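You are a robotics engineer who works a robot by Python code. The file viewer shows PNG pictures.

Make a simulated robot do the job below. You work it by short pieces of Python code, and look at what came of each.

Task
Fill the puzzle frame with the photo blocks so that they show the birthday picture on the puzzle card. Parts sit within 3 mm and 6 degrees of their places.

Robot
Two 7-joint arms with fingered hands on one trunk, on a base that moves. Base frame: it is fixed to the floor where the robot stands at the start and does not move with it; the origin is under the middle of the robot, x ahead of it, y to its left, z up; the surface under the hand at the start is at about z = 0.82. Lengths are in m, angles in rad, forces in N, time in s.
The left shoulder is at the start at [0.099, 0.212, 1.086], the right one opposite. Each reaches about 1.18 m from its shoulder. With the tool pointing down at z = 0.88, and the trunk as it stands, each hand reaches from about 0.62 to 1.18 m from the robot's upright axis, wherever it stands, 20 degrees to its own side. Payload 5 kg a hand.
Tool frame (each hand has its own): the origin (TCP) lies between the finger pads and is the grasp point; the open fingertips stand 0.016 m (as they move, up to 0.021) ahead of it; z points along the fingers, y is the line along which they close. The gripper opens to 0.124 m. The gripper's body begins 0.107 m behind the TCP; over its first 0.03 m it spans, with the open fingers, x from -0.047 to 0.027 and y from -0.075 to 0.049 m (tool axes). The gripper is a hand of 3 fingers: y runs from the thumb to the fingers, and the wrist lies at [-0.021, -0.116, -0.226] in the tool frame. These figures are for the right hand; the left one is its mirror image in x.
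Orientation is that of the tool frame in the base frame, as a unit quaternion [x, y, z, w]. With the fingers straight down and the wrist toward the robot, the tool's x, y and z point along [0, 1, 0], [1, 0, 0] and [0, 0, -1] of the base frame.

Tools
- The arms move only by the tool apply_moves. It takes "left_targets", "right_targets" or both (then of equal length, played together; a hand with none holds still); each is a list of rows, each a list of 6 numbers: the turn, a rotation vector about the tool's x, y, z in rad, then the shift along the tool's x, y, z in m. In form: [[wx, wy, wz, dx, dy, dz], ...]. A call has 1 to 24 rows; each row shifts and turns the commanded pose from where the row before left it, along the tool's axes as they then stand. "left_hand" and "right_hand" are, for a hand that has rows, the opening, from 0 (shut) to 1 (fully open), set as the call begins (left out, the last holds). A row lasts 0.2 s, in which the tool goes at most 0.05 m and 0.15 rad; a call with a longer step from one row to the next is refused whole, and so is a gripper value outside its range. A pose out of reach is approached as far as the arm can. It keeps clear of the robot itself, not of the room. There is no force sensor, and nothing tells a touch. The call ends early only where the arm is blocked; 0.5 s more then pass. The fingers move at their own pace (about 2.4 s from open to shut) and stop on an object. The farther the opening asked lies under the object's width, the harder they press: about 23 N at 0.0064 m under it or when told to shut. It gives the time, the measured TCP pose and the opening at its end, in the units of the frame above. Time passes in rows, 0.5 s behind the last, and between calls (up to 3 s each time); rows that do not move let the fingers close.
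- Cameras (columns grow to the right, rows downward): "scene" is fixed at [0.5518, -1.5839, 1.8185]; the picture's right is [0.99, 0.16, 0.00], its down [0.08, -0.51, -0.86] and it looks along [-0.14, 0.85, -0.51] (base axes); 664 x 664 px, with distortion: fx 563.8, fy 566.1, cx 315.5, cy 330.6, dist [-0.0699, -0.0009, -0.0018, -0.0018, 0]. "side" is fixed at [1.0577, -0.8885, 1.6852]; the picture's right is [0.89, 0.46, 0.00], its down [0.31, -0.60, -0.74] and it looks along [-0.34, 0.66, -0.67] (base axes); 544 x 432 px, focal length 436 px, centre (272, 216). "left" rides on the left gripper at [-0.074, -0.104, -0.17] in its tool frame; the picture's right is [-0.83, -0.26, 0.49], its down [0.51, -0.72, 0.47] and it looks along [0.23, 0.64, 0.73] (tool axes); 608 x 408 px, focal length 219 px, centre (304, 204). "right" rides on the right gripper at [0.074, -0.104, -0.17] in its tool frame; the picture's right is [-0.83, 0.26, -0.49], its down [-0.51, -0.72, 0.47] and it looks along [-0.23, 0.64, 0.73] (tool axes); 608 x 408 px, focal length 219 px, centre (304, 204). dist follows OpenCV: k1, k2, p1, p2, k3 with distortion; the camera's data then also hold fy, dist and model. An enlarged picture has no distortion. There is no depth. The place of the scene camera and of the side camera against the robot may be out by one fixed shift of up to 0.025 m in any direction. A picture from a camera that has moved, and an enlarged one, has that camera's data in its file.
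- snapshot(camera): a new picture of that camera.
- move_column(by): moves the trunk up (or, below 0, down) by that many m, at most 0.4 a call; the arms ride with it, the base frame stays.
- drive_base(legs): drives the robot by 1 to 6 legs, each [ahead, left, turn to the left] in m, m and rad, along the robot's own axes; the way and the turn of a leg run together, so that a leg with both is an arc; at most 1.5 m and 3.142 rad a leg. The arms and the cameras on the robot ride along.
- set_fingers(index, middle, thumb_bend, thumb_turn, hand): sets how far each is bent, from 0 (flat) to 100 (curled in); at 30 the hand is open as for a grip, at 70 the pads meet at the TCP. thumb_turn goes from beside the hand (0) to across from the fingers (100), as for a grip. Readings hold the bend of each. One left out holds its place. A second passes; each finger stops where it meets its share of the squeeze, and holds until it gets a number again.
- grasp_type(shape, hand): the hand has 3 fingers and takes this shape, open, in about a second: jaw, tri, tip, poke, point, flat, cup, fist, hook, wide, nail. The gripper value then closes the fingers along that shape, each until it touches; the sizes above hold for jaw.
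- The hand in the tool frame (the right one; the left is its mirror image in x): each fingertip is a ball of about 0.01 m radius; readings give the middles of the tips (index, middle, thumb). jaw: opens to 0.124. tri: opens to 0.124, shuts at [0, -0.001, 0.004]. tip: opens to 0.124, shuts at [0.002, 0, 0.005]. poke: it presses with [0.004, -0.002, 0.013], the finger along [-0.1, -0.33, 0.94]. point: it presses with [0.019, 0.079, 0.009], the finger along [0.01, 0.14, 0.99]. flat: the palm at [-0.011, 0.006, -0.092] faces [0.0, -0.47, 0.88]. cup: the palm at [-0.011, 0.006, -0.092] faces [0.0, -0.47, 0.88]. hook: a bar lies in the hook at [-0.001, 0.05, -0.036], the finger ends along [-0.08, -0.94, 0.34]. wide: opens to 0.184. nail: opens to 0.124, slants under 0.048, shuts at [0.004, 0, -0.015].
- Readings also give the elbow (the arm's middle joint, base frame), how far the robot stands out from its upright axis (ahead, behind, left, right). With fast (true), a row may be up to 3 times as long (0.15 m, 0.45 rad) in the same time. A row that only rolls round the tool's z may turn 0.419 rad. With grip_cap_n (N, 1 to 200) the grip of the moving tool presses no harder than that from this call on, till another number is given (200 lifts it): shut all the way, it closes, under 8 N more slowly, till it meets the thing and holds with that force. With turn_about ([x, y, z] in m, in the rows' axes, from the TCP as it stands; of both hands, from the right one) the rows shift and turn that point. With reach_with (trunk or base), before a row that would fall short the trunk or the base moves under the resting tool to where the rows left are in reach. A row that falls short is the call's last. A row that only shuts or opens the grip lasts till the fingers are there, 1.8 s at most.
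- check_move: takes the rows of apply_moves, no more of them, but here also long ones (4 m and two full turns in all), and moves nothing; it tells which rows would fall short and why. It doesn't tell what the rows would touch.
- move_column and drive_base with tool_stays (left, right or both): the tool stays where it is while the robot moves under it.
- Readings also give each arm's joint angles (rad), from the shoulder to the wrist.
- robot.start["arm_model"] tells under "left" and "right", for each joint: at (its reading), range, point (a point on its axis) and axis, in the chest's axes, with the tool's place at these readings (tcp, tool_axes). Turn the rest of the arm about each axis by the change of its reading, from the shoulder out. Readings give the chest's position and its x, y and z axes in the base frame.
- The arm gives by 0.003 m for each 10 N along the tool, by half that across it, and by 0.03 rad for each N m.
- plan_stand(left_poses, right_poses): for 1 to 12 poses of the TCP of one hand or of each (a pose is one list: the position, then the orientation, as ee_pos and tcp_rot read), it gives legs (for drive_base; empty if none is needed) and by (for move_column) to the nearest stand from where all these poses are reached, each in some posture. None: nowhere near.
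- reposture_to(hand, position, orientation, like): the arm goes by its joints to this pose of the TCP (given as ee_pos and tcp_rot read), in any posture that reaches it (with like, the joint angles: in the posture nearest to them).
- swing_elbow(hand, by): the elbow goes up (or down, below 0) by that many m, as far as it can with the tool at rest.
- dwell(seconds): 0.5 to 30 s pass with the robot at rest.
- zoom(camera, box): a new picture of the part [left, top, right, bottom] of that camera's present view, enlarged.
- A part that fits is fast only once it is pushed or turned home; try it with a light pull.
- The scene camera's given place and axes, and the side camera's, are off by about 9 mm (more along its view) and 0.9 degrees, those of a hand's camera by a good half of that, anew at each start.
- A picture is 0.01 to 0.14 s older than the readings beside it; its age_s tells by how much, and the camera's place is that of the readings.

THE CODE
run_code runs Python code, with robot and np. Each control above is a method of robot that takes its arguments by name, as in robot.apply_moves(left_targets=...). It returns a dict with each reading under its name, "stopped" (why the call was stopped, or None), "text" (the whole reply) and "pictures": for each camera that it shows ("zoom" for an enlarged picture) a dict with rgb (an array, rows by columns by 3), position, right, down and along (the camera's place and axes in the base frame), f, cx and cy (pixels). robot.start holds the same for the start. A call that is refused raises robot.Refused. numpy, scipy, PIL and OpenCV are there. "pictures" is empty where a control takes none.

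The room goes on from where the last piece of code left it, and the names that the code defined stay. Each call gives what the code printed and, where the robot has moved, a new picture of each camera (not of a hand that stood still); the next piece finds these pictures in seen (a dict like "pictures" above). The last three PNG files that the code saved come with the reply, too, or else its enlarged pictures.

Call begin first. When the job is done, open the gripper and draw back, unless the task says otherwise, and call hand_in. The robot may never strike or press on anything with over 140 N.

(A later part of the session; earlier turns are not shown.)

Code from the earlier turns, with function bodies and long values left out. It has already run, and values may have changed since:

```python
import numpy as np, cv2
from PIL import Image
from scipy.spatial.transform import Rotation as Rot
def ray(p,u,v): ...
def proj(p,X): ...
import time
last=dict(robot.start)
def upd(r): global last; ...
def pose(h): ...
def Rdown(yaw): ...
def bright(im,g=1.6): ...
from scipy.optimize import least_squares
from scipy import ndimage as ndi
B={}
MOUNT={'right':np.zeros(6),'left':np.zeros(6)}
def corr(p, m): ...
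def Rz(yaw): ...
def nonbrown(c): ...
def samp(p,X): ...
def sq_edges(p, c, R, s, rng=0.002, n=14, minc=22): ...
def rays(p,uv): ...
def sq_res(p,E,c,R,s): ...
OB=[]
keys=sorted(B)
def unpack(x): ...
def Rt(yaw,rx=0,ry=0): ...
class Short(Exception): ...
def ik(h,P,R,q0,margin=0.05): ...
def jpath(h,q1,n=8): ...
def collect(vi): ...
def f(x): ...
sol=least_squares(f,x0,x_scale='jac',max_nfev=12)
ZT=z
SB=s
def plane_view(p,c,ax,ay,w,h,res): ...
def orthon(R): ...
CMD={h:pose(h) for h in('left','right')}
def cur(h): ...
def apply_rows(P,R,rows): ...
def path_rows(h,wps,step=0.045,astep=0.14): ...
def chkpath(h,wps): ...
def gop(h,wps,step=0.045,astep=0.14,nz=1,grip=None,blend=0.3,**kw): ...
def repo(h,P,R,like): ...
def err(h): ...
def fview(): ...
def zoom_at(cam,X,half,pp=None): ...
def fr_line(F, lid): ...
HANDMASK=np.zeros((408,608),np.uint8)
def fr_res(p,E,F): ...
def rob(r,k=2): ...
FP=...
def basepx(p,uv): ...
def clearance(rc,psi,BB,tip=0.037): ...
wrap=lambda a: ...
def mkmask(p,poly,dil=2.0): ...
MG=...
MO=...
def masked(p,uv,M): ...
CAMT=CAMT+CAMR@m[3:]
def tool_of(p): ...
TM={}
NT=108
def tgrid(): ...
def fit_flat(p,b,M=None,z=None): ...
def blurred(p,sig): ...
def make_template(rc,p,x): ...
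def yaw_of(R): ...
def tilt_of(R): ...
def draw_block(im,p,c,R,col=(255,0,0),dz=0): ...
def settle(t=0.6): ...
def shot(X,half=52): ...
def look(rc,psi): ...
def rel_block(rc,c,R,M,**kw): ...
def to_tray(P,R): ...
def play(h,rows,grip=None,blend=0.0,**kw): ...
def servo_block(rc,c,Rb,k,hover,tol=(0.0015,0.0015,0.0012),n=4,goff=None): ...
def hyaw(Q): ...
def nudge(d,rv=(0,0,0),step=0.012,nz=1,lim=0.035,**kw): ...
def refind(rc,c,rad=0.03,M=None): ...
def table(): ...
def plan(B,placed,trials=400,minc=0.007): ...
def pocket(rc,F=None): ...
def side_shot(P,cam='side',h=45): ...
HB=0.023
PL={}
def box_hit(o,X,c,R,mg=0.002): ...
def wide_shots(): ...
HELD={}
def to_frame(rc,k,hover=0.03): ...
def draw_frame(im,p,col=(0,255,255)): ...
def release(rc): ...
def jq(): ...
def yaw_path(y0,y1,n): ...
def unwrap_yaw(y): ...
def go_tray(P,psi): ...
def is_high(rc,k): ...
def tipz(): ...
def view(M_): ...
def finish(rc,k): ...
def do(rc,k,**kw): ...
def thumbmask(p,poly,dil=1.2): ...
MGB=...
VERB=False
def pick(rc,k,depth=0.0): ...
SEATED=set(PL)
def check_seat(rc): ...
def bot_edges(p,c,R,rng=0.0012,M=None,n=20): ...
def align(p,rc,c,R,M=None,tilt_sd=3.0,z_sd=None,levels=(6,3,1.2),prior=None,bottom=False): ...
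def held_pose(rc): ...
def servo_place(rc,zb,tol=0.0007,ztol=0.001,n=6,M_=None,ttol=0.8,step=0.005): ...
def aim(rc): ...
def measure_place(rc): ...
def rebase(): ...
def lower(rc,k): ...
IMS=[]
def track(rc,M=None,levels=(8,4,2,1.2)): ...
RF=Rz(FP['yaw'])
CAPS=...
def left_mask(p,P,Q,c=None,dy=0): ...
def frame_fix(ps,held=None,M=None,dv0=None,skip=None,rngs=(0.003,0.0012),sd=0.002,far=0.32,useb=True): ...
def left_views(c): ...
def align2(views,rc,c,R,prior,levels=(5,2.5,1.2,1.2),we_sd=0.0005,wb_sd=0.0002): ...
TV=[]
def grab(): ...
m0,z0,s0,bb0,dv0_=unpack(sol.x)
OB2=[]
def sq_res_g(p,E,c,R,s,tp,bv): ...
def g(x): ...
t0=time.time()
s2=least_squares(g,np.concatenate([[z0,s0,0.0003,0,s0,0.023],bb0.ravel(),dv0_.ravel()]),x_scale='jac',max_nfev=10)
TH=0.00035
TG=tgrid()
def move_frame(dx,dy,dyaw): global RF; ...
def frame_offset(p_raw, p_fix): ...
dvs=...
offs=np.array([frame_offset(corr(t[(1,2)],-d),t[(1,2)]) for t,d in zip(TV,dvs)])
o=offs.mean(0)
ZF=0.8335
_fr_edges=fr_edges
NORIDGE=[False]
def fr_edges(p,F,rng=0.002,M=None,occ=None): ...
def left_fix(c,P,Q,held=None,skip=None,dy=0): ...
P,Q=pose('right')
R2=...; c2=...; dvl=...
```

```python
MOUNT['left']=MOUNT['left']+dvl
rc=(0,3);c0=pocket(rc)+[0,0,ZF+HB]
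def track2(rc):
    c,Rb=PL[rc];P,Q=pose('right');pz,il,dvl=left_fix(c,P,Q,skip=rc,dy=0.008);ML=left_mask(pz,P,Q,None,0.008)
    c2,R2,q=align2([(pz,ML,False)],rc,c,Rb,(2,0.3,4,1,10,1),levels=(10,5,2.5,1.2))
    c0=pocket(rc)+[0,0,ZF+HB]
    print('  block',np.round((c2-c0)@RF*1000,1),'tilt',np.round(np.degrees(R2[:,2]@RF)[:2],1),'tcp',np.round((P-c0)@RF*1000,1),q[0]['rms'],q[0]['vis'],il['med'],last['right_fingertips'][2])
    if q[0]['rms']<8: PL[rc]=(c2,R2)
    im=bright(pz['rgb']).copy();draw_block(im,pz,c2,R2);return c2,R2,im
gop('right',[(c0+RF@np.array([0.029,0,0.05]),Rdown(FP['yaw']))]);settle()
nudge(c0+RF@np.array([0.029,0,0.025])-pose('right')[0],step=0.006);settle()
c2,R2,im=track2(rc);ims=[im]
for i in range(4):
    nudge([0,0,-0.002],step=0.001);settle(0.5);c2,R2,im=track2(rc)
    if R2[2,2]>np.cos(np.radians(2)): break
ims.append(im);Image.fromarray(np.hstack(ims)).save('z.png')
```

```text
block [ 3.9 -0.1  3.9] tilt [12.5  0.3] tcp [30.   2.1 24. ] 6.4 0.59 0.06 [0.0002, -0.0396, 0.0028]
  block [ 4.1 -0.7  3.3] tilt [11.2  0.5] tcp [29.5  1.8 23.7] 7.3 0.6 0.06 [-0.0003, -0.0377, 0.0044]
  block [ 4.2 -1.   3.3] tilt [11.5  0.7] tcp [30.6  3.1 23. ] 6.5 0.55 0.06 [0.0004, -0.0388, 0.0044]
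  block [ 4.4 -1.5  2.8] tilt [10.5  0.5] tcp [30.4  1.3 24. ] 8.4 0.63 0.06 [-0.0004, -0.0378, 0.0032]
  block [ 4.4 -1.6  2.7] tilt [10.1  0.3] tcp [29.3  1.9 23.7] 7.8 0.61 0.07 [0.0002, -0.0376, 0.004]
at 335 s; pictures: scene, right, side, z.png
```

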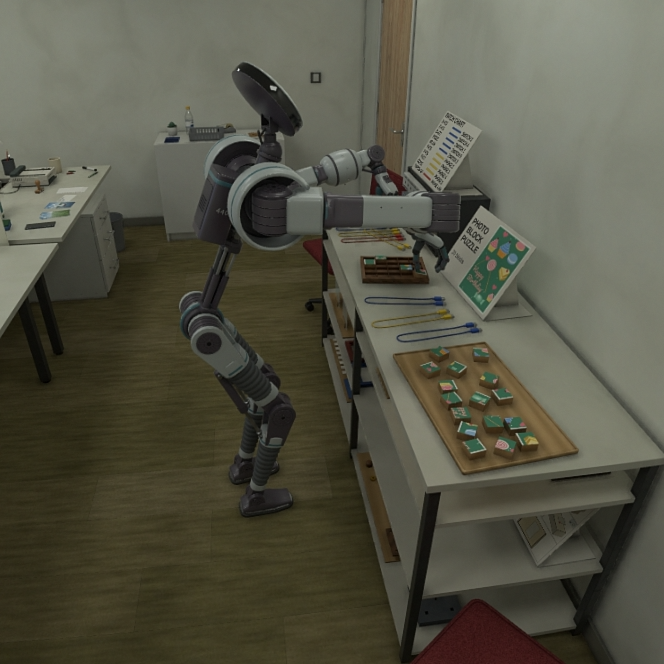

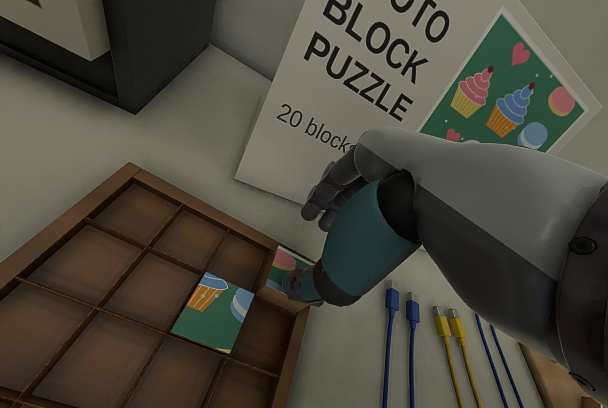

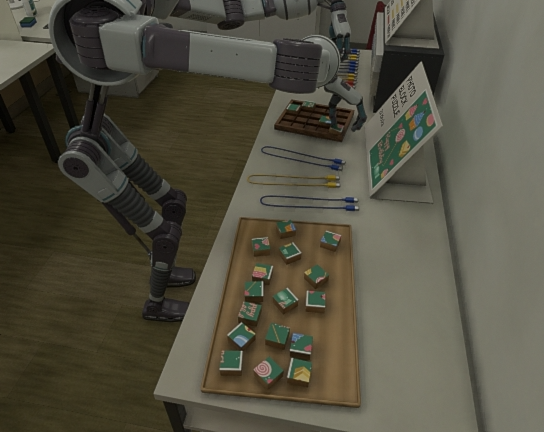

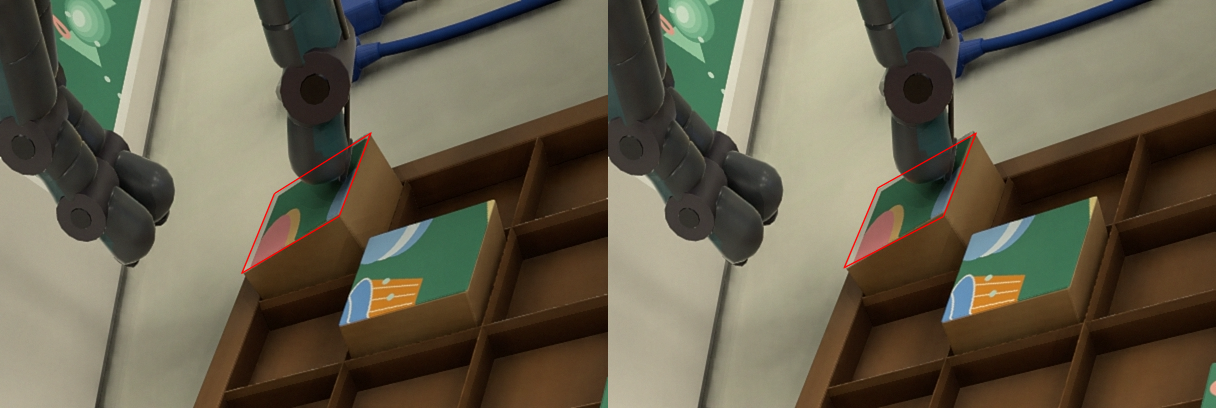

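```python
nudge([0,0,0.02],step=0.005);nudge([0,0,0.03]);
gop('right',[(np.array([0.62,0.45,0.93]),Rdown(55)),(c0+RF@np.array([0.02,0,0.06]),Rdown(FP['yaw']+90))]);settle()
def both(rc,c,Rb,MR,dy,prior,held=False,bottom=False):
    p=shot(c);ws=wide_shots();hb=(c,Rb) if held else None
    dv,info,cov,EE=frame_fix(ws+[p],hb,MG if held else MO,skip=rc);p2=corr(p,dv);P,Q=tool_of(p2)
    pz,il,dvl=left_fix(c,P,Q,held=hb,skip=rc,dy=dy)
    c2,R2,q=align2([(p2,MR,bottom),(pz,left_mask(pz,P,Q,c,dy),bottom)],rc,c,Rb,prior)
    return p2,pz,c2,R2,P,Q,q,(info['med'],il['med'],np.round(frame_offset(p,p2)*[1000,1000,1000,1],1))
PL[rc]=(c0+RF@np.array([0.004,0,0.0044]),RF@Rot.from_euler('y',13,degrees=True).as_matrix())
p,pz,c,Rb,P,Q,q,inf=both(rc,*PL[rc],MO,0.008,(3,3,3,5,5,3));PL[rc]=(c,Rb)
print(np.round((c-c0)@RF*1000,1),np.round(np.degrees(Rb[:,2]@RF)[:2],1),q,inf)
Qg=Rb@Rdown(90);goff=np.array([-0.002,-0.001,0.0012])
gop('right',[(c-Qg@(goff+[0,0,0.02]),Qg)],astep=0.06);settle()
for hv in(0.02,0.0):
    for i in range(5):
        p,pz,c,Rb,P,Q,q,inf=both(rc,*PL[rc],MO,0.008,(1,1,1,1,1,1));rel=Q.T@(c-P);e=rel-goff-[0,0,hv]
        print(hv,np.round(e*1000,1),np.round(np.degrees(Rot.from_matrix(Q.T@Qg).as_rotvec()),1),[d['rms'] for d in q],inf)
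        if (np.abs(e)<[0.0015,0.0015,0.003 if hv else 0.0008]).all(): break
        nudge(Q@e,step=0.004);settle(0.5)
im=bright(p['rgb']).copy();draw_block(im,p,c,Rb);im2=bright(pz['rgb']).copy();draw_block(im2,pz,c,Rb)
Image.fromarray(np.hstack([im,im2])).save('z.png')
```

```text
[3.7 0.1 4.3] [12.1 -0. ] [{'rms': 1.6, 'vis': 0.93, 'e': {0: 0.06, 1: 0.03, 2: 0.14, 3: 0.06}}, {'rms': 1.9, 'vis': 0.84, 'e': {2: 0.4}}] (0.08, 0.06, array([ 0.6,  0.1, -1.4, -0. ]))
0.02 [-0.8  1.   1.7] [0.  0.4 0. ] [1.4, 1.4] (0.07, 0.07, array([ 0. ,  1. , -0.5,  0. ]))
0.0 [-0.8  1.  21.7] [0.  0.4 0. ] [1.5, 1.3] (0.07, 0.07, array([ 0. ,  1. , -0.5,  0. ]))
0.0 [ 0.2 -0.1 -1. ] [-0.   0.4  0. ] [1.4, 16.8] (0.07, 0.06, array([-0.4, -0.2, -2.4,  0.1]))
0.0 [ 0. -0. -0.] [-0.   0.4  0. ] [1.4, 16.7] (0.07, 0.07, array([ 1.4, -0.3, -0.1,  0.1]))
at 347 s; pictures: scene, right, side, z.png
```

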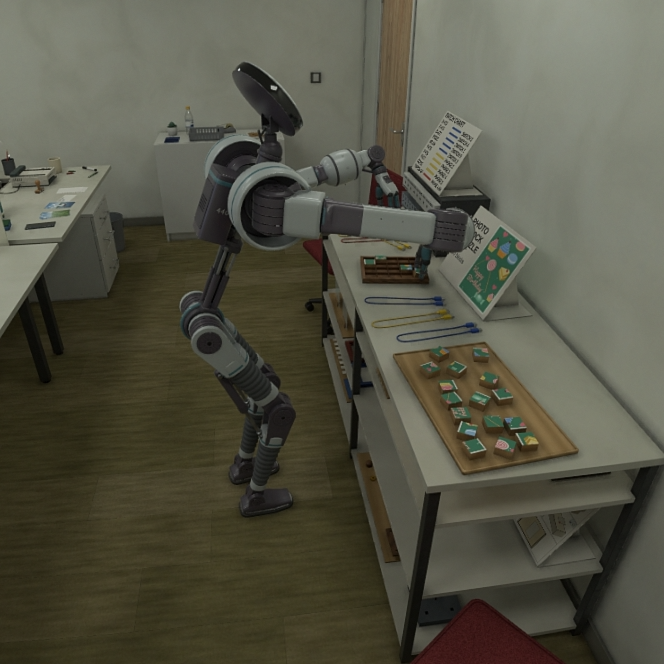

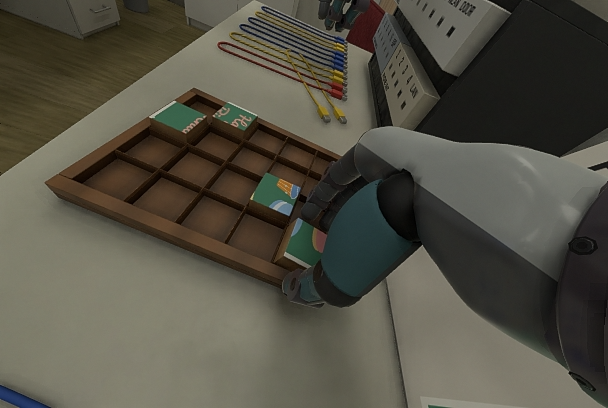

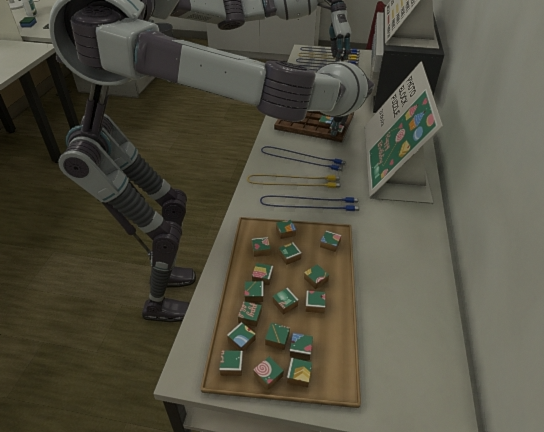

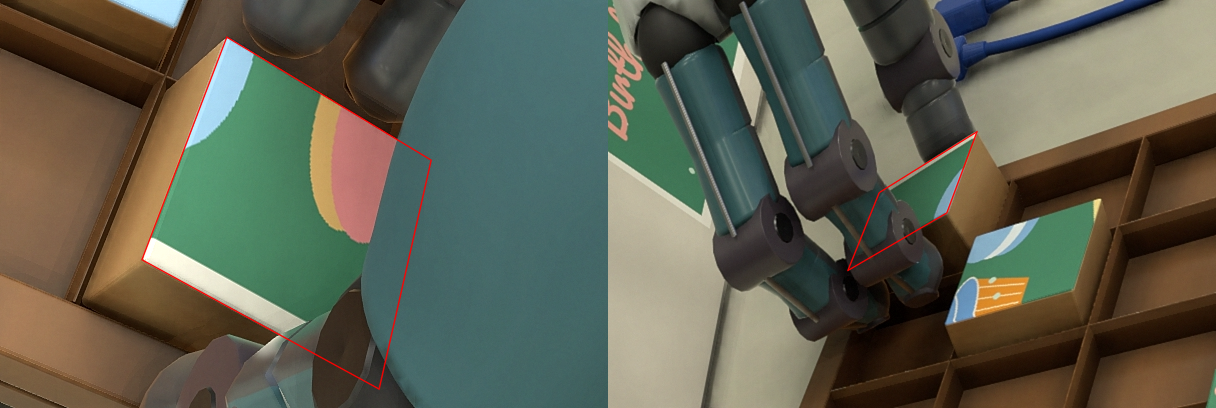

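```python
def left_mask(p,P,Q,c=None,dy=0):
    M=np.zeros((408*4,608*4),np.uint8);pb=dict(p,f=219.4*4,cx=304*4.,cy=204*4.)
    for ch in CAPS:
        X=P+(np.array(ch)+[0,np.sign(ch[0][1])*dy,0])@Q.T
        if c is not None and np.linalg.norm((X[0]-p['position'])[:2])>np.linalg.norm((c-p['position'])[:2])+0.004: continue
        uv=proj(pb,X)
        for i in range(3):
            dep=(X[i]-p['position'])@p['along'];ob=np.linalg.norm(X[i]-p['position'])/dep
            cv2.line(M,tuple(int(x) for x in uv[i]),tuple(int(x) for x in uv[i+1]),1,int(2*(0.0125,0.016,0.018)[i]/dep*pb['f']*ob**0.8))
    return M
def outline(im,p,M):
    uu,vv=np.meshgrid(np.arange(608),np.arange(408));mk=masked(p,np.stack([uu.ravel(),vv.ravel()],1).astype(float),M).reshape(408,608);im[cv2.Canny(mk.astype(np.uint8)*255,50,100)>0]=(0,0,255)
play('right',[[0]*6]*2,grip=0.0,grip_cap_n=10);settle(0.5);print(last['right_grip_width'])
rel=Q.T@(c-P);Rrel=Q.T@Rb
for i in range(3):
    if i: nudge(Rb[:,2]*0.003,step=0.001);settle(0.5)
    P,Q=pose('right')
    p,pz,c,Rb,P,Q,q,inf=both(rc,P+Q@rel,Q@Rrel,MGB,0.0,(2,2,2,2,2,2),held=True);rel=Q.T@(c-P);Rrel=Q.T@Rb
    print(np.round((c-c0)@RF*1000,1),np.round(np.degrees(Rb[:,2]@RF)[:2],1),np.round(rel*1000,1),[(d['rms'],d['vis']) for d in q],inf)
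    if inf[2][2]>2.5: break
im=bright(p['rgb']).copy();draw_block(im,p,c,Rb);im2=bright(pz['rgb']).copy();draw_block(im2,pz,c,Rb);outline(im2,pz,left_mask(pz,P,Q,c))
Image.fromarray(np.hstack([im,im2])).save('z.png')
```

```text
0.0371
[3.7 0.2 4.6] [12.   0.6] [-1.9 -1.2  1.2] [(1.7, 0.62), (7.9, 0.46)] (0.08, 0.06, array([ 1.4, -0.4, -0.1,  0.1]))
[4.6 0.1 8.7] [11.9  0.8] [-1.9 -1.2  1.4] [(1.8, 0.62), (8.1, 0.44)] (0.08, 0.06, array([-0.8,  1. , -0.4,  0. ]))
[ 4.7 -0.4 10.4] [12.2  0.6] [-1.8 -1.3  1.1] [(1.7, 0.62), (8.1, 0.44)] (0.07, 0.06, array([-0.3,  0.6, -0.5,  0.1]))
at 352 s; pictures: scene, right, side, z.png
```

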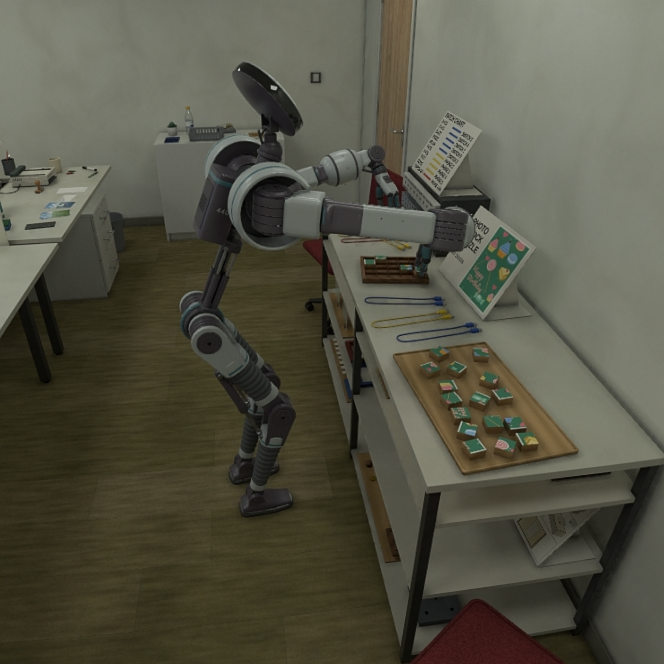

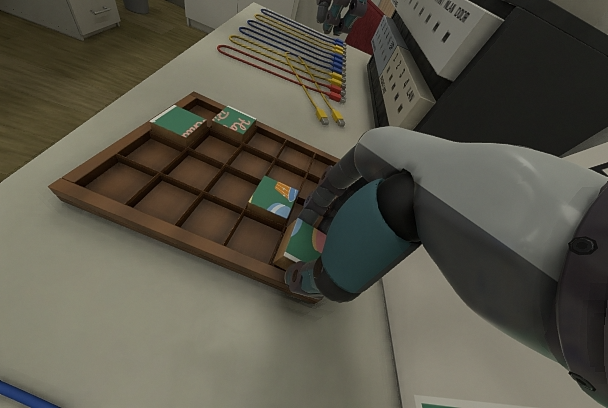

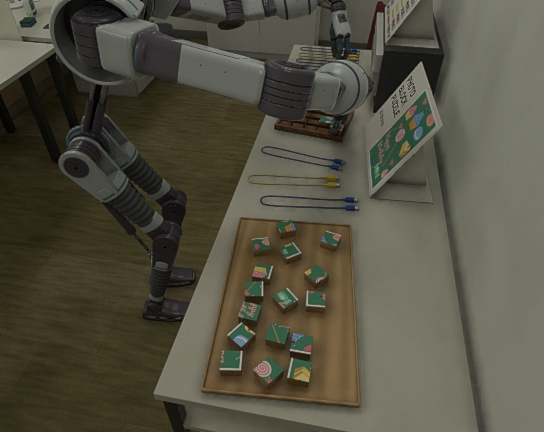

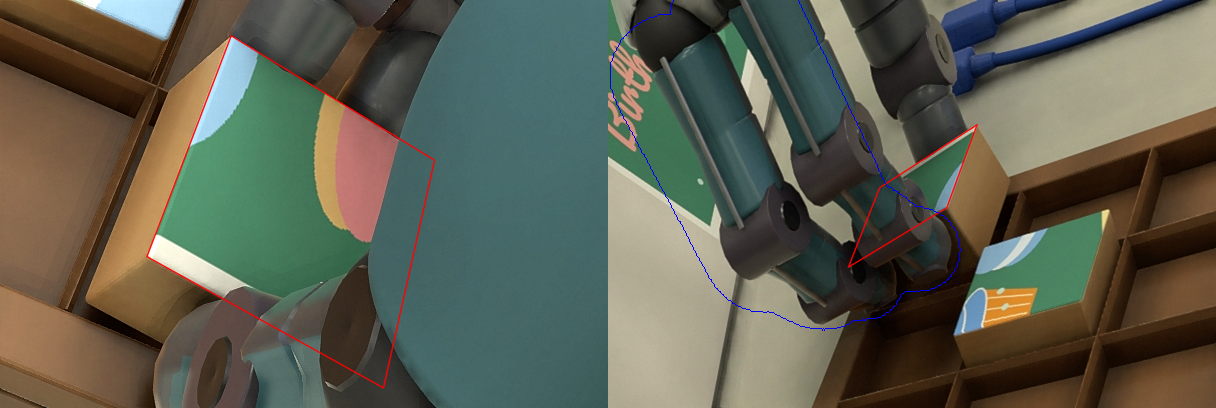

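```python
def tool_pt(p,u,v,P,Q,x):
    d=Q.T@ray(p,u,v);o=Q.T@(p['position']-P);return o+d*(x-o[0])/d[0]
print([np.round(tool_pt(pz,u-608,v,P,Q,x)*1000) for u,v,x in[(925,250,.008),(893,228,.008),(833,160,.009),(765,5,.011),(765,238,-.016),(660,35,-.016),(918,58,0)]])
del PL[rc]
for al in(8,4,0):
    Rn=RF@Rot.from_euler('y',al,degrees=True).as_matrix()
    bc=pocket(rc)+RF@np.array([-0.0003,0.0001,0])+[0,0,ZF+0.0058+0.022*np.sin(np.radians(al))]
    Qn=Rn@Rrel.T;Pn=bc+Rn[:,2]*HB-Qn@rel
    nudge(Pn-P,Rot.from_matrix(Qn@Q.T).as_rotvec(),step=0.001);settle(0.5)
    P,Q=pose('right');rel_=rel
    p,pz,c,Rb,P,Q,q,inf=both(rc,P+Q@rel,Q@Rrel,MGB,0.0,(2,2,2,2,2,2),held=True);rel=Q.T@(c-P);Rrel=Q.T@Rb
    print(al,'bottom',np.round((c-Rb[:,2]*HB-pocket(rc)-[0,0,FP['zr']])@RF*1000,1),np.round(np.degrees(Rb[:,2]@RF)[:2],1),'dyaw %.1f'%wrap(yaw_of(Rb)-FP['yaw']),np.round(rel*1000,1),[(d['rms'],d['vis']) for d in q],inf)
    if np.linalg.norm(rel-rel_)>0.0015: break
im=bright(p['rgb']).copy();draw_block(im,p,c,Rb);im2=bright(pz['rgb']).copy();draw_block(im2,pz,c,Rb)
Image.fromarray(np.hstack([im,im2])).save('z.png')
```

```text
[array([ 8., 26.,  8.]), array([ 8., 35., -8.]), array([  9.,  43., -40.]), array([ 11.,  31., -84.]), array([-16.,  60., -38.]), array([-16.,  43., -99.]), array([  0., -49., -20.])]
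8 bottom [-0.1 -0.6 -2.3] [7.9 0.2] dyaw -0.2 [-1.9 -1.2  1.3] [(1.9, 0.62), (7.2, 0.41)] (0.09, 0.06, array([ 0.8,  0.5, -0.6,  0. ]))
4 bottom [-0.3  0.5 -4.5] [ 4.2 -0.5] dyaw -0.1 [-2.1 -1.8  1.2] [(2.6, 0.61), (6.7, 0.39)] (0.08, 0.06, array([ 0.3,  0.7, -0.6,  0. ]))
0 bottom [ 0.1 -0.6 -5.5] [-0.4 -0.1] dyaw 0.1 [-2.2 -1.7  1.3] [(2.7, 0.61), (5.7, 0.34)] (0.07, 0.06, array([-0.3, -0.1, -1.4,  0.1]))
at 357 s; pictures: scene, right, side, z.png
```

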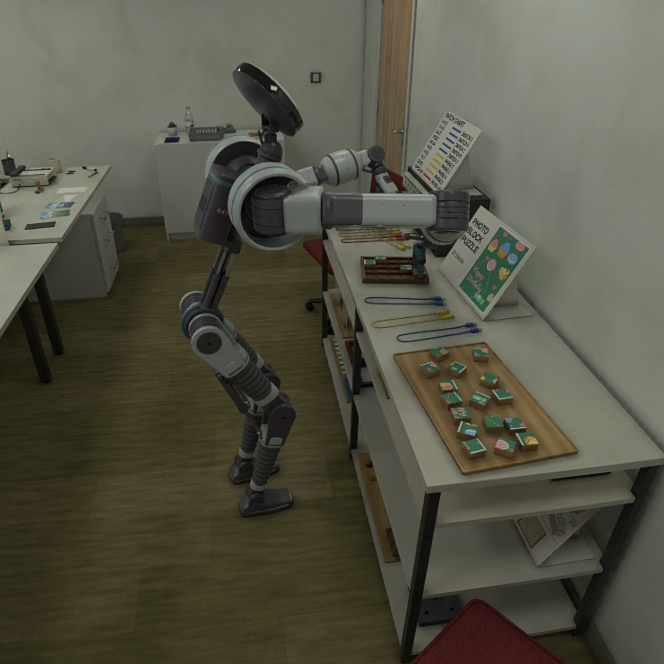

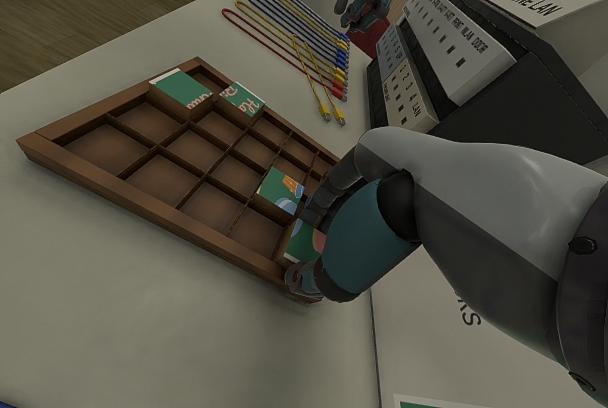

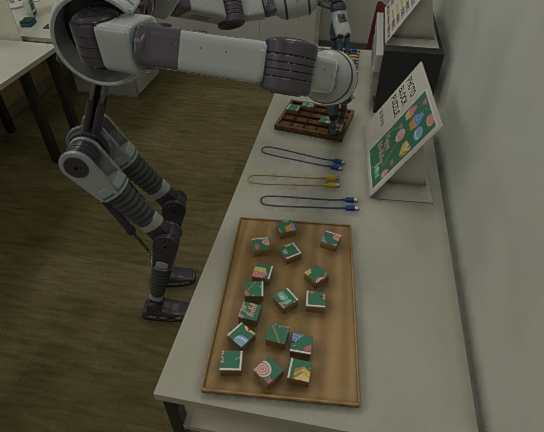

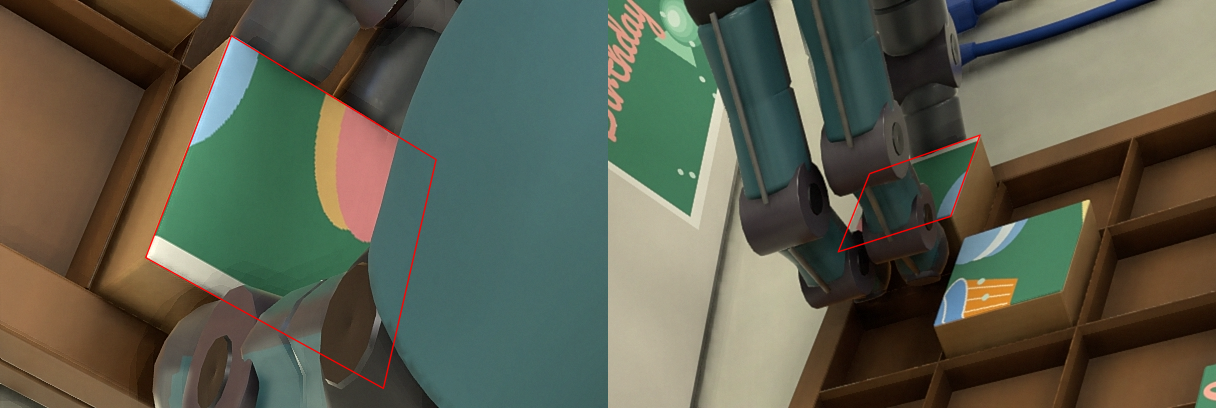

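```python
CAPS=[[(0,-0.032,0.004),(0,-0.042,-0.024),(0,-0.047,-0.07),(0,-0.04,-0.11)],[(0.009,0.028,0.005),(0.010,0.039,-0.010),(0.012,0.049,-0.040),(0.013,0.036,-0.09)],[(-0.0155,0.029,0.005),(-0.016,0.046,-0.012),(-0.016,0.06,-0.038),(-0.016,0.044,-0.099)]]
def align(p,rc,c,R,M=None,tilt_sd=3.0,z_sd=None,levels=(6,3,1.2),prior=None,bottom=False):
    if prior is None:
        R=Rz(yaw_of(R));prior=(5,5,z_sd or 5,tilt_sd,tilt_sd,5)
    c,R,q=align2([(p,M,bottom)],rc,c,R,prior,levels=tuple(levels)+((1.2,) if bottom else()),we_sd=0.0003)
    return c,R,q[0]
def check_seat(rc):
    c=pocket(rc)+[0,0,ZF+HB];Rb=Rz(FP['yaw']);PL[rc]=(c,Rb)
    p,pz,c2,R2,P,Q,q,inf=both(rc,c,Rb,MO,0.008,(3,3,5,8,8,3))
    e=(c2-c)@Rb
    print('  SEAT',rc,'off',np.round(e*1000,2),'dyaw %.2f'%wrap(yaw_of(R2)-FP['yaw']),'tilt',tilt_of(R2),[(d['rms'],d['vis']) for d in q],inf)
    im=bright(p['rgb']).copy();draw_block(im,p,c2,R2)
    good=np.abs(e[:2]).max()<0.0015 and abs(e[2])<0.0008 and np.abs(tilt_of(R2)).max()<1.0 and q[0]['rms']<6
    PL[rc]=(c2,R2)
    if good: PL[rc]=(np.array([c2[0],c2[1],c[2]]),Rz(yaw_of(R2)));SEATED.add(rc)
    return good,im
good,im=release(rc);print(good)
Image.fromarray(im).save('z.png')
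```

```text
SEAT (0, 3) off [-0.06 -0.63 -0.17] dyaw 0.08 tilt [ 0.04 -0.2 ] [(1.5, 0.93), (1.7, 0.87)] (0.07, 0.06, array([ 0.5,  0. , -0.9,  0.2]))
True
at 362 s; pictures: scene, right, side, z.png
```

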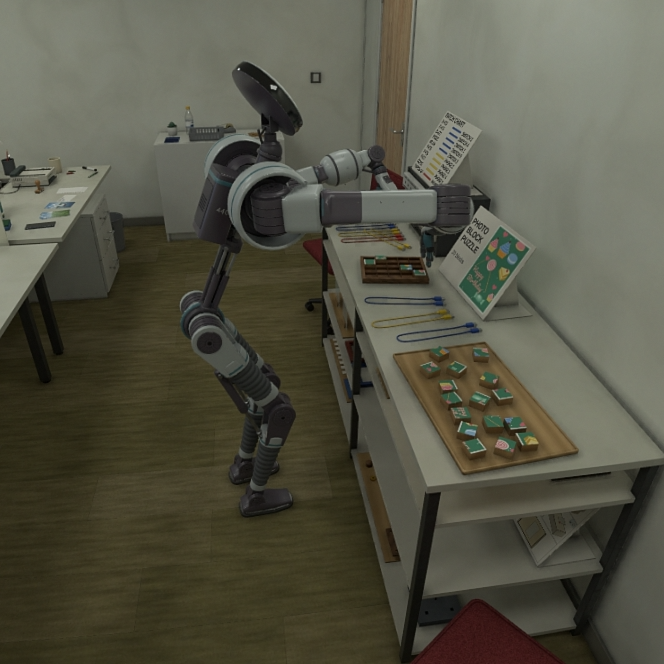

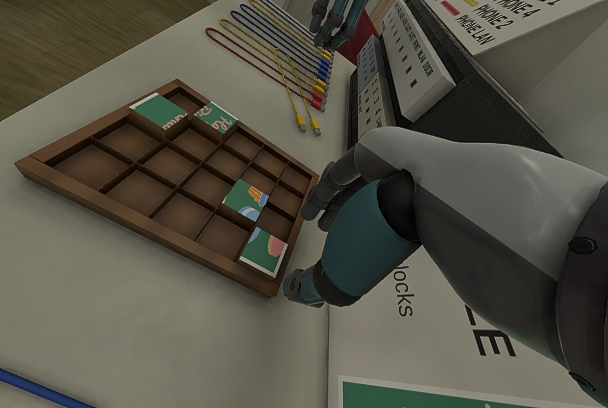

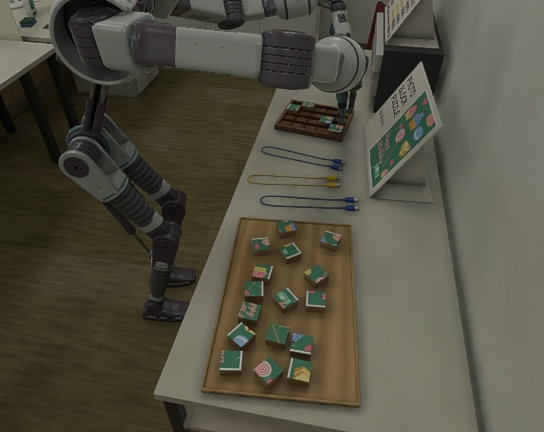

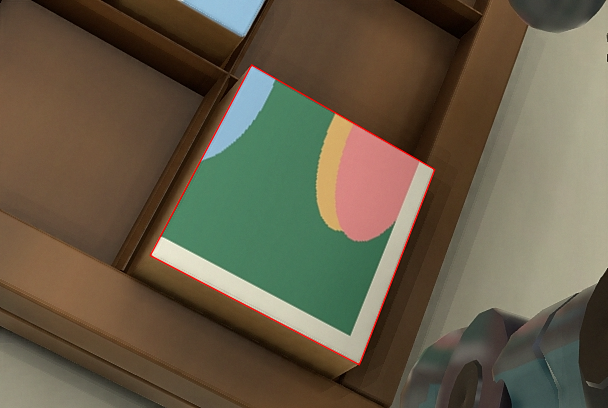

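```python
GOFF=np.array([-0.001,-0.0012,0.0015])
def servo_block(rc,c,Rb,k,hover,tol=(0.0015,0.0015,0.0012),n=4,goff=None):
    goff=GOFF if goff is None else goff
    for i in range(n):
        p,c,Rb,rel,q=rel_block(rc,c,Rb,MO,tilt_sd=0.15,bottom=False);P,Q=tool_of(p)
        e=rel-goff-[0,0,hover];dy=wrap(yaw_of(Rb)+90*k-hyaw(Q));tl=np.cross(Q[:,2],[0,0,-1.])
        if VERB: print('  rel err',np.round(e*1000,1),'dyaw',round(dy,2),q['rms'])
        assert q['rms']<8 and np.abs(e).max()<0.035 and abs(dy)<5,(q,e,dy)
        if (np.abs(e)<tol).all() and abs(dy)<0.8: break
        if i<n-1: nudge(Q@e,[tl[0]*0.7,tl[1]*0.7,np.radians(dy)],step=0.006);settle(0.5)
    return p,c,Rb,rel
def held_pose(rc):
    P,Q=pose('right');rel,Rrel=HELD['rel0'],HELD['Rrel0']
    p=shot(P+Q@rel);P,Q=tool_of(p)
    c,Rb,q=align(p,rc,P+Q@rel,Q@Rrel,MGB,prior=(1,1,0.7,1,1,1.5),bottom=True)
    rel2=Q.T@(c-P);q['slip']=round(float(np.linalg.norm(rel2-rel))*1000,2);q['turn']=round(float(np.degrees(Rot.from_matrix(Q.T@Rb@Rrel.T).magnitude())),2)
    HELD['rel'],HELD['Rrel']=rel2,Q.T@Rb
    if not(q['rms']<8 and q['slip']<2.2 and q['turn']<3.5):
        im=bright(p['rgb']).copy();draw_block(im,p,c,Rb);draw_block(im,p,c,Rb,(255,255,0),HB);Image.fromarray(im).save('z.png');raise Exception('held block off '+str(q))
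    return p,c,Rb,q
def grab_block(rc,k,c,Rb,force=10):
    p,c,Rb,rel=servo_block(rc,c,Rb,k,0.0,tol=(0.0011,0.0015,0.0006),n=8)
    assert abs((rel-GOFF)[2])<0.0011 and np.abs(rel-GOFF).max()<0.002,rel
    Rrel=tool_of(p)[1].T@Rb
    play('right',[[0]*6]*2,grip=0.0,grip_cap_n=force);settle(0.5)
    assert 0.034<last['right_grip_width']<0.045,last['right_grip_width']
    p=shot(c);P,Q=tool_of(p);c1,Rb1,q=align(p,rc,P+Q@rel,Q@Rrel,MGB,prior=(2,2,0.3,0.5,0.5,2),bottom=True)
    HELD.update(rel0=Q.T@(c1-P),Rrel0=Q.T@Rb1,rc=rc,k=k)
def approach(rc,k):
    b=B[rc];psi=unwrap_yaw(b[2]+90*k);cl=clearance(rc,psi,B)
    print('PICK',rc,'k',k,'psi',round(psi),'clear',round(cl*1000));assert cl>0.004
    go_tray(np.array([b[0],b[1],0.95])-Rdown(psi)[:,0]*0.035,psi)
    p,x=look(rc,psi)
    c=np.array([x[0],x[1],ZT]);psi=wrap(x[2]+90*k);R=Rdown(psi)
    gop('right',[(c-R@(GOFF+[0,0,0.02]),R)]);settle()
    p,c,Rb,rel=servo_block(rc,c,Rz(x[2]),k,0.02,tol=(0.002,0.002,0.004))
    assert np.abs((rel-GOFF)[:2]).max()<0.003
    nudge(tool_of(p)[1]@(rel-GOFF),step=0.006);settle(0.5)
    return c,Rb
def pick(rc,k):
    c,Rb=approach(rc,k);grab_block(rc,k,c,Rb)
    nudge([0,0,0.03],step=0.008);settle(0.5)
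    p,c1,Rb1,q=held_pose(rc);del B[rc]
    print('  lifted',np.round(HELD['rel']*1000,1),tilt_of(Rb1),q['rms'],q['slip'],q['turn'],last['right_grip_width'],*jq())
def droptest(rc,k,c,Rb,h,f2,opn=0.45):
    grab_block(rc,k,c,Rb);nudge([0,0,h],step=0.002);settle(0.5)
    p,c1,R1,q=held_pose(rc);r0=HELD['rel'].copy()
    if f2!=10:
        play('right',[[0]*6]*2,grip=0.0,grip_cap_n=f2);settle(0.5);p,c1,R1,q=held_pose(rc)
    P,Q=tool_of(p);b1=Q.T@(c1-R1[:,2]*HB-P);y1=wrap(yaw_of(R1)-hyaw(Q));w=last['right_grip_width']
    play('right',[[0]*6]*3,grip=opn,grip_cap_n=10);settle(0.5)
    p=shot(c1);P,Q=tool_of(p);c2,R2,q2=align(p,rc,c1-[0,0,h],Rz(yaw_of(R1)),MO,prior=(3,3,3,0.3,0.3,3),bottom=True)
    b2=Q.T@(c2-R2[:,2]*HB-P)
    print('h',h,'F',f2,'w',w,'rel',np.round(r0*1000,1),'force change',np.round((HELD['rel']-r0)*1000,2),'tilt',tilt_of(R1),'shift',np.round((b2-b1)*1000,2),'dyaw %.2f'%wrap(yaw_of(R2)-hyaw(Q)-y1),q2['rms'])
    nudge([0,0,-h],step=0.002,grip=0.45);settle(0.5);return c2,R2
rc,k=(1,0),1
c,Rb=approach(rc,k)
for h,f2 in[(0.003,10),(0.003,10),(0.003,3),(0.003,3),(0.003,1.5)]:
    c,Rb=droptest(rc,k,c,Rb,h,f2)
Image.fromarray(np.zeros((8,8,3),np.uint8)).save('z.png')
```

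```text
PICK (1, 0) k 1 psi 15 clear 26
look (1, 0) ncc 0.87 [  0.7129  -0.2729 -74.9658   0.8508] [24, 24, 24, 18] 0.029 moved [-1.8 -0.6] -0.0
h 0.003 F 10 w 0.038 rel [-1.2 -1.5  0.5] force change [0. 0. 0.] tilt [-0.21 -0.13] shift [ 0.13 -0.16  3.02] dyaw 0.53 1.5
h 0.003 F 10 w 0.0396 rel [-0.2 -0.2  1.7] force change [0. 0. 0.] tilt [0.56 1.28] shift [0.18 0.05 2.92] dyaw 0.19 1.5
h 0.003 F 3 w 0.0384 rel [-0.4 -0.9  1.8] force change [-0.35 -0.78  0.07] tilt [-1.14 -1.1 ] shift [-0.11 -0.41  2.37] dyaw 0.44 1.5
h 0.003 F 3 w 0.0398 rel [-1.3 -1.1  1.6] force change [-0.13 -0.36 -0.16] tilt [0.14 1.08] shift [ 0.01 -0.11  4.33] dyaw -0.20 1.5
h 0.003 F 1.5 w 0.0383 rel [-0.7 -1.   1.1] force change [-0.2  -0.31  0.42] tilt [-0.62  0.08] shift [ 0.13 -0.13  2.84] dyaw 0.27 1.5
at 418 s; pictures: scene, right, side, z.png
```

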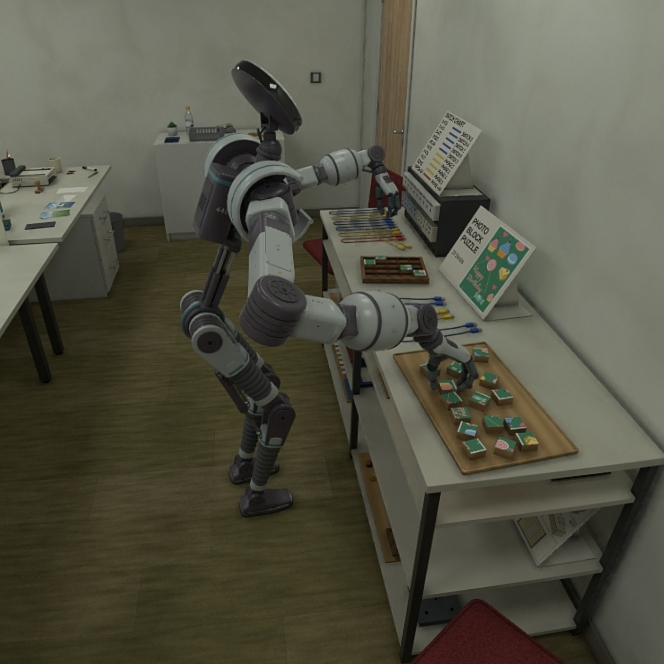

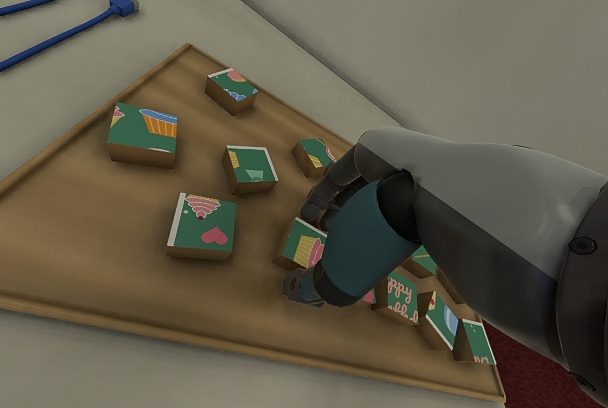

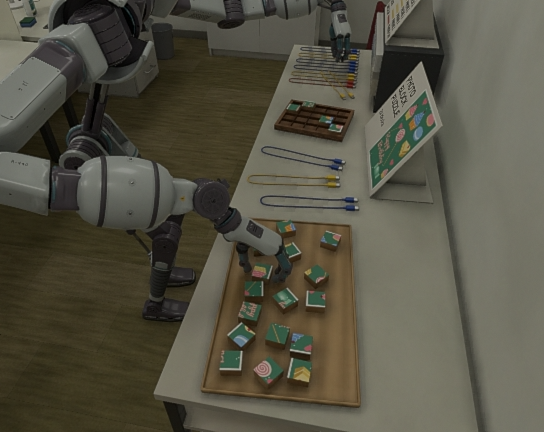

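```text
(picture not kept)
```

```python
def aim(rc):
    b=np.array([(rc[0]==4)-(rc[0]==0),(rc[1]==3)-(rc[1]==0),0])*0.00025
    return pocket(rc)+Rz(FP['yaw'])@b
def measure_place(rc):
    P,Q=pose('right');p=shot(P+Q@HELD['rel']);P,Q=tool_of(p)
    c,Rb=P+Q@HELD['rel'],Q@HELD['Rrel']
    dv,info,cov,EE=frame_fix(wide_shots()+[p],(c,Rb),MG);p2=corr(p,dv);P2,Q2=tool_of(p2)
    c,Rb=P2+Q2@HELD['rel'],Q2@HELD['Rrel']
    pz,il,dvl=left_fix(c,P2,Q2,held=(c,Rb),skip=rc);ML=left_mask(pz,P2,Q2,c)
    c,Rb,q=align2([(p2,MGB,True),(pz,ML,True)],rc,c,Rb,(1.5,1.5,1.5,1.5,1.5,1.5),levels=(3,1.2,1.2))
    rel2=Q2.T@(c-P2);slip=np.linalg.norm(rel2-HELD['rel'])*1000;turn=np.degrees(Rot.from_matrix(Q2.T@Rb@HELD['Rrel'].T).magnitude())
    HELD['rel'],HELD['Rrel']=rel2,Q2.T@Rb
    bot=c-Rb[:,2]*HB;e=aim(rc)-(c-Rb[:,2]*HB*0.95);e[2]=0;dy=wrap(FP['yaw']-0.15-yaw_of(Rb));off=frame_offset(p,p2)*[1000,1000,1000,1]
    M_=dict(p=p2,pz=pz,c=c,R=Rb,e=e,dy=dy,bot=bot[2],P=P2,Q=Q2,rel=rel2.copy(),slip=slip,turn=turn,q=q)
    LOG.append('  go %s dyaw %.1f tilt %s bot %.1f slip %.2f %.2f rms %s vis %s fix %s %s %s'%(np.round(e@RF*1000,2)[:2],dy,np.round(tilt_of(Rb),1),(bot[2]-FP['zr'])*1000,slip,turn,[d['rms'] for d in q],q[1]['vis'],info['med'],il['med'],np.round(off,1)))
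    if VERB: print(LOG[-1])
    if not(info['med']<0.2 and il['med']<0.2 and np.abs(off[:3]).max()<4 and slip<2.2 and turn<3.5 and q[0]['rms']<6):
        Image.fromarray(view(M_)).save('z.png');raise Exception('doubtful measure '+LOG[-1])
    return M_
LOG=[]
def view(M_):
    out=[]
    for p in(M_['p'],M_['pz']):
        im=bright(p['rgb']).copy();draw_block(im,p,M_['c'],M_['R']);out.append(im[:,40:520])
    return np.hstack(out)
def servo_place(rc,zb,tol=0.0007,ztol=0.001,n=6,M_=None,ttol=0.7,step=0.005,ytol=0.45):
    for i in range(n):
        if M_ is None: M_=measure_place(rc)
        dz=FP['zr']+zb-M_['bot'];tl=np.cross(M_['R'][:,2],[0,0,1.])
        if np.abs(M_['e']@RF).max()<tol and abs(dz)<ztol and abs(M_['dy'])<ytol and np.degrees(np.abs(tl).max())<ttol: return M_,True
        if i==n-1: break
        g=1.0 if np.linalg.norm(M_['e'])>0.002 else 0.75
        rv=np.array([tl[0],tl[1],np.radians(M_['dy'])]);rv=rv*(0.8 if np.abs(rv).max()>0.005 else 0)
        lever=np.cross(rv,M_['c']-M_['R'][:,2]*HB*0.95-M_['P'])
        nudge(M_['e']*g+[0,0,dz*(1 if abs(dz)>0.002 else 0.75)]-lever,rv,step=step);settle(0.5);M_=None
    return M_,False
def lower(rc,k):
    if last['right_elbow'][2]<1.12: upd(robot.swing_elbow(hand='right',by=float(1.2-last['right_elbow'][2])));settle()
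    M_=measure_place(rc)
    if M_['bot']-FP['zr']>0.016: M_,ok=servo_place(rc,0.012,tol=0.0015,ztol=0.003,M_=M_,ttol=1.2,ytol=1,step=0.008);assert ok
    tip_below_top=0.0153-HELD['rel'][2]
    if is_high(rc,k):
        zb=ZF+HB+0.0009+tip_below_top-HB-FP['zr']
        return servo_place(rc,zb,tol=0.00033,ztol=0.0009,n=25,M_=M_,step=0.004)
    zb=0.0018+tip_below_top-HB
    for attempt in range(3):
        if attempt==2: return servo_place(rc,0.0018,tol=0.00033,ztol=0.001,n=25,M_=M_,step=0.004)
        M_,ok=servo_place(rc,0.0018,tol=0.0005,ztol=0.001,n=14,M_=M_,step=0.004);assert ok
        nudge(M_['e']*0.5+[0,0,FP['zr']-0.0022-M_['bot']],step=0.002);settle(0.5);M2=measure_place(rc)
        if M2['slip']<0.5 and M2['turn']<0.9 and M2['bot']-FP['zr']<-0.0012:
            nudge(M2['e']*0.7+[0,0,FP['zr']+zb-M2['bot']],step=0.002);settle(0.5);M3=measure_place(rc)
            if M3['bot']-FP['zr']<-0.0035 and np.abs(tilt_of(M3['R'])).max()<2: return M3,True
        print('  touched, lift and retry',LOG[-1]);nudge([0,0,FP['zr']+0.002-min(M2['bot'],FP['zr']-0.002)+0.001],step=0.003);settle(0.5);M_=measure_place(rc)
def finish(rc,k):
    n0=len(LOG);M_,ok=lower(rc,k);v=view(M_);print('  high' if is_high(rc,k) else '  low',len(LOG)-n0,'looks; last:',LOG[-1])
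    if not ok:
        Image.fromarray(v).save('z.png');raise Exception('not centred')
    good,im=release(rc)
    IMS.append(cv2.resize(np.hstack([v,im[:,60:520]]),None,fx=0.5,fy=0.5,interpolation=cv2.INTER_AREA));Image.fromarray(np.vstack(IMS)).save('z.png')
    assert good,'not seated'
def to_frame(rc,k,hover=0.026):
    rel,Rrel=HELD['rel'],HELD['Rrel']
    Q=Rz(FP['yaw'])@Rrel.T
    assert abs(wrap(hyaw(Q)-FP['yaw']-90*k))<6 and Q[2,2]<-0.995
    c=pocket(rc)+[0,0,FP['zr']+HB+hover];P=c-Q@rel
    p0,R0=CMD['right'];y0=unwrap_yaw(hyaw(R0));y1=hyaw(Q);ym=np.clip(y0,0,80)
    wps=[([p0[0],p0[1],0.94],R0)]
    if p0[1]<-0.15: wps.append(([0.75,-0.15,0.95],Rdown(np.clip(y0,-20,80))))
    wps+=[([0.70,0.0,0.95],Rdown(ym)),([0.63,0.22,0.95],Rdown((ym+y1)/2)),([min(P[0],0.58),P[1]-0.02,0.94],Q),(P,Q)]
    gop('right',wps,step=0.035,astep=0.12);settle()
t0=time.time();VERB=True
grab_block(rc,k,c,Rb);nudge([0,0,0.03],step=0.008);settle(0.5);p,c1,Rb1,q=held_pose(rc);del B[rc];print(HELD['rel']*1000,q)
IMS=[];to_frame(rc,k);finish(rc,k);print(time.time()-t0)
```

```text
rel err [ 1.   0.2 -0.4] dyaw 0.15 1.5
[ 0.0644 -1.1038  0.755 ] {'rms': 2.2, 'vis': 0.67, 'e': {1: -0.03, 2: 0.02, 3: -0.04}, 'b': {2: 0.06, 3: 0.05}, 'slip': 0.38, 'turn': 0.52}
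  go [-0.16 -2.23] dyaw -0.2 tilt [-2.  -0.3] bot 25.3 slip 0.48 2.00 rms [4.9, 5.1] vis 0.31 fix 0.1 0.05 [-0.8 -0.3 -0.9  0. ]
  go [-1.11  0.24] dyaw -0.2 tilt [-0.5 -0. ] bot 11.9 slip 0.04 0.06 rms [4.7, 5.1] vis 0.33 fix 0.1 0.06 [-0.6  1.   0.   0.1]
  go [0.86 1.21] dyaw 0.7 tilt [0.1 0.1] bot 0.7 slip 0.35 0.85 rms [4.5, 5.1] vis 0.34 fix 0.11 0.04 [-0.5  1.2 -0.5 -0. ]
  go [-0.06  0.12] dyaw 0.1 tilt [0.1 0.1] bot 1.6 slip 0.03 0.01 rms [4.6, 5.2] vis 0.33 fix 0.1 0.05 [-0.2  1.2 -0.8  0. ]
  go [0.97 0.78] dyaw -0.9 tilt [ 1.6 -0.1] bot -1.8 slip 0.14 1.87 rms [4.5, 5.1] vis 0.33 fix 0.1 0.05 [ 0.1  0.9  0.  -0. ]
  touched, lift and retry   go [0.97 0.78] dyaw -0.9 tilt [ 1.6 -0.1] bot -1.8 slip 0.14 1.87 rms [4.5, 5.1] vis 0.33 fix 0.1 0.05 [ 0.1  0.9  0.  -0. ]
  go [0.56 0.89] dyaw -1.2 tilt [ 1.2 -0. ] bot 3.5 slip 0.15 0.54 rms [4.4, 5.3] vis 0.33 fix 0.1 0.04 [-0.4 -0.2 -0.2  0.1]
  go [ 0.79 -0.1 ] dyaw 0.5 tilt [ 0.2 -0.4] bot 1.6 slip 0.34 0.72 rms [5.0, 5.5] vis 0.35 fix 0.1 0.04 [ 0.3 -0.2 -1.2 -0. ]
  go [-0.88 -0.44] dyaw 0.5 tilt [0.1 0.1] bot 2.3 slip 0.02 0.04 rms [4.9, 5.5] vis 0.35 fix 0.1 0.05 [-0.4  1.6 -1.1  0. ]
  go [0.14 0.48] dyaw -0.0 tilt [0.1 0.2] bot 1.3 slip 0.02 0.01 rms [5.0, 5.6] vis 0.34 fix 0.1 0.05 [-0.8  1.4 -0.1  0.1]
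  go [-0.16 -0.49] dyaw -0.0 tilt [0.1 0.2] bot -2.1 slip 0.02 0.01 rms [5.1, 5.5] vis 0.35 fix 0.1 0.05 [ 0.5 -0.  -0.2  0.1]
  go [0.61 0.39] dyaw -0.2 tilt [-0.2  0.2] bot -6.5 slip 0.07 0.32 rms [5.0, 5.6] vis 0.33 fix 0.1 0.05 [-1.6  0.4  0.8  0. ]
  low 11 looks; last:   go [0.61 0.39] dyaw -0.2 tilt [-0.2  0.2] bot -6.5 slip 0.07 0.32 rms [5.0, 5.6] vis 0.33 fix 0.1 0.05 [-1.6  0.4  0.8  0. ]
  SEAT (1, 0) off [-0.33 -0.56  0.11] dyaw 0.03 tilt [ 0.03 -0.07] [(1.6, 0.93), (2.4, 0.89)] (0.08, 0.06, array([ 0.3,  1. , -0.7,  0.1]))
147.99196982383728
at 447 s; pictures: scene, right, side, z.png
```

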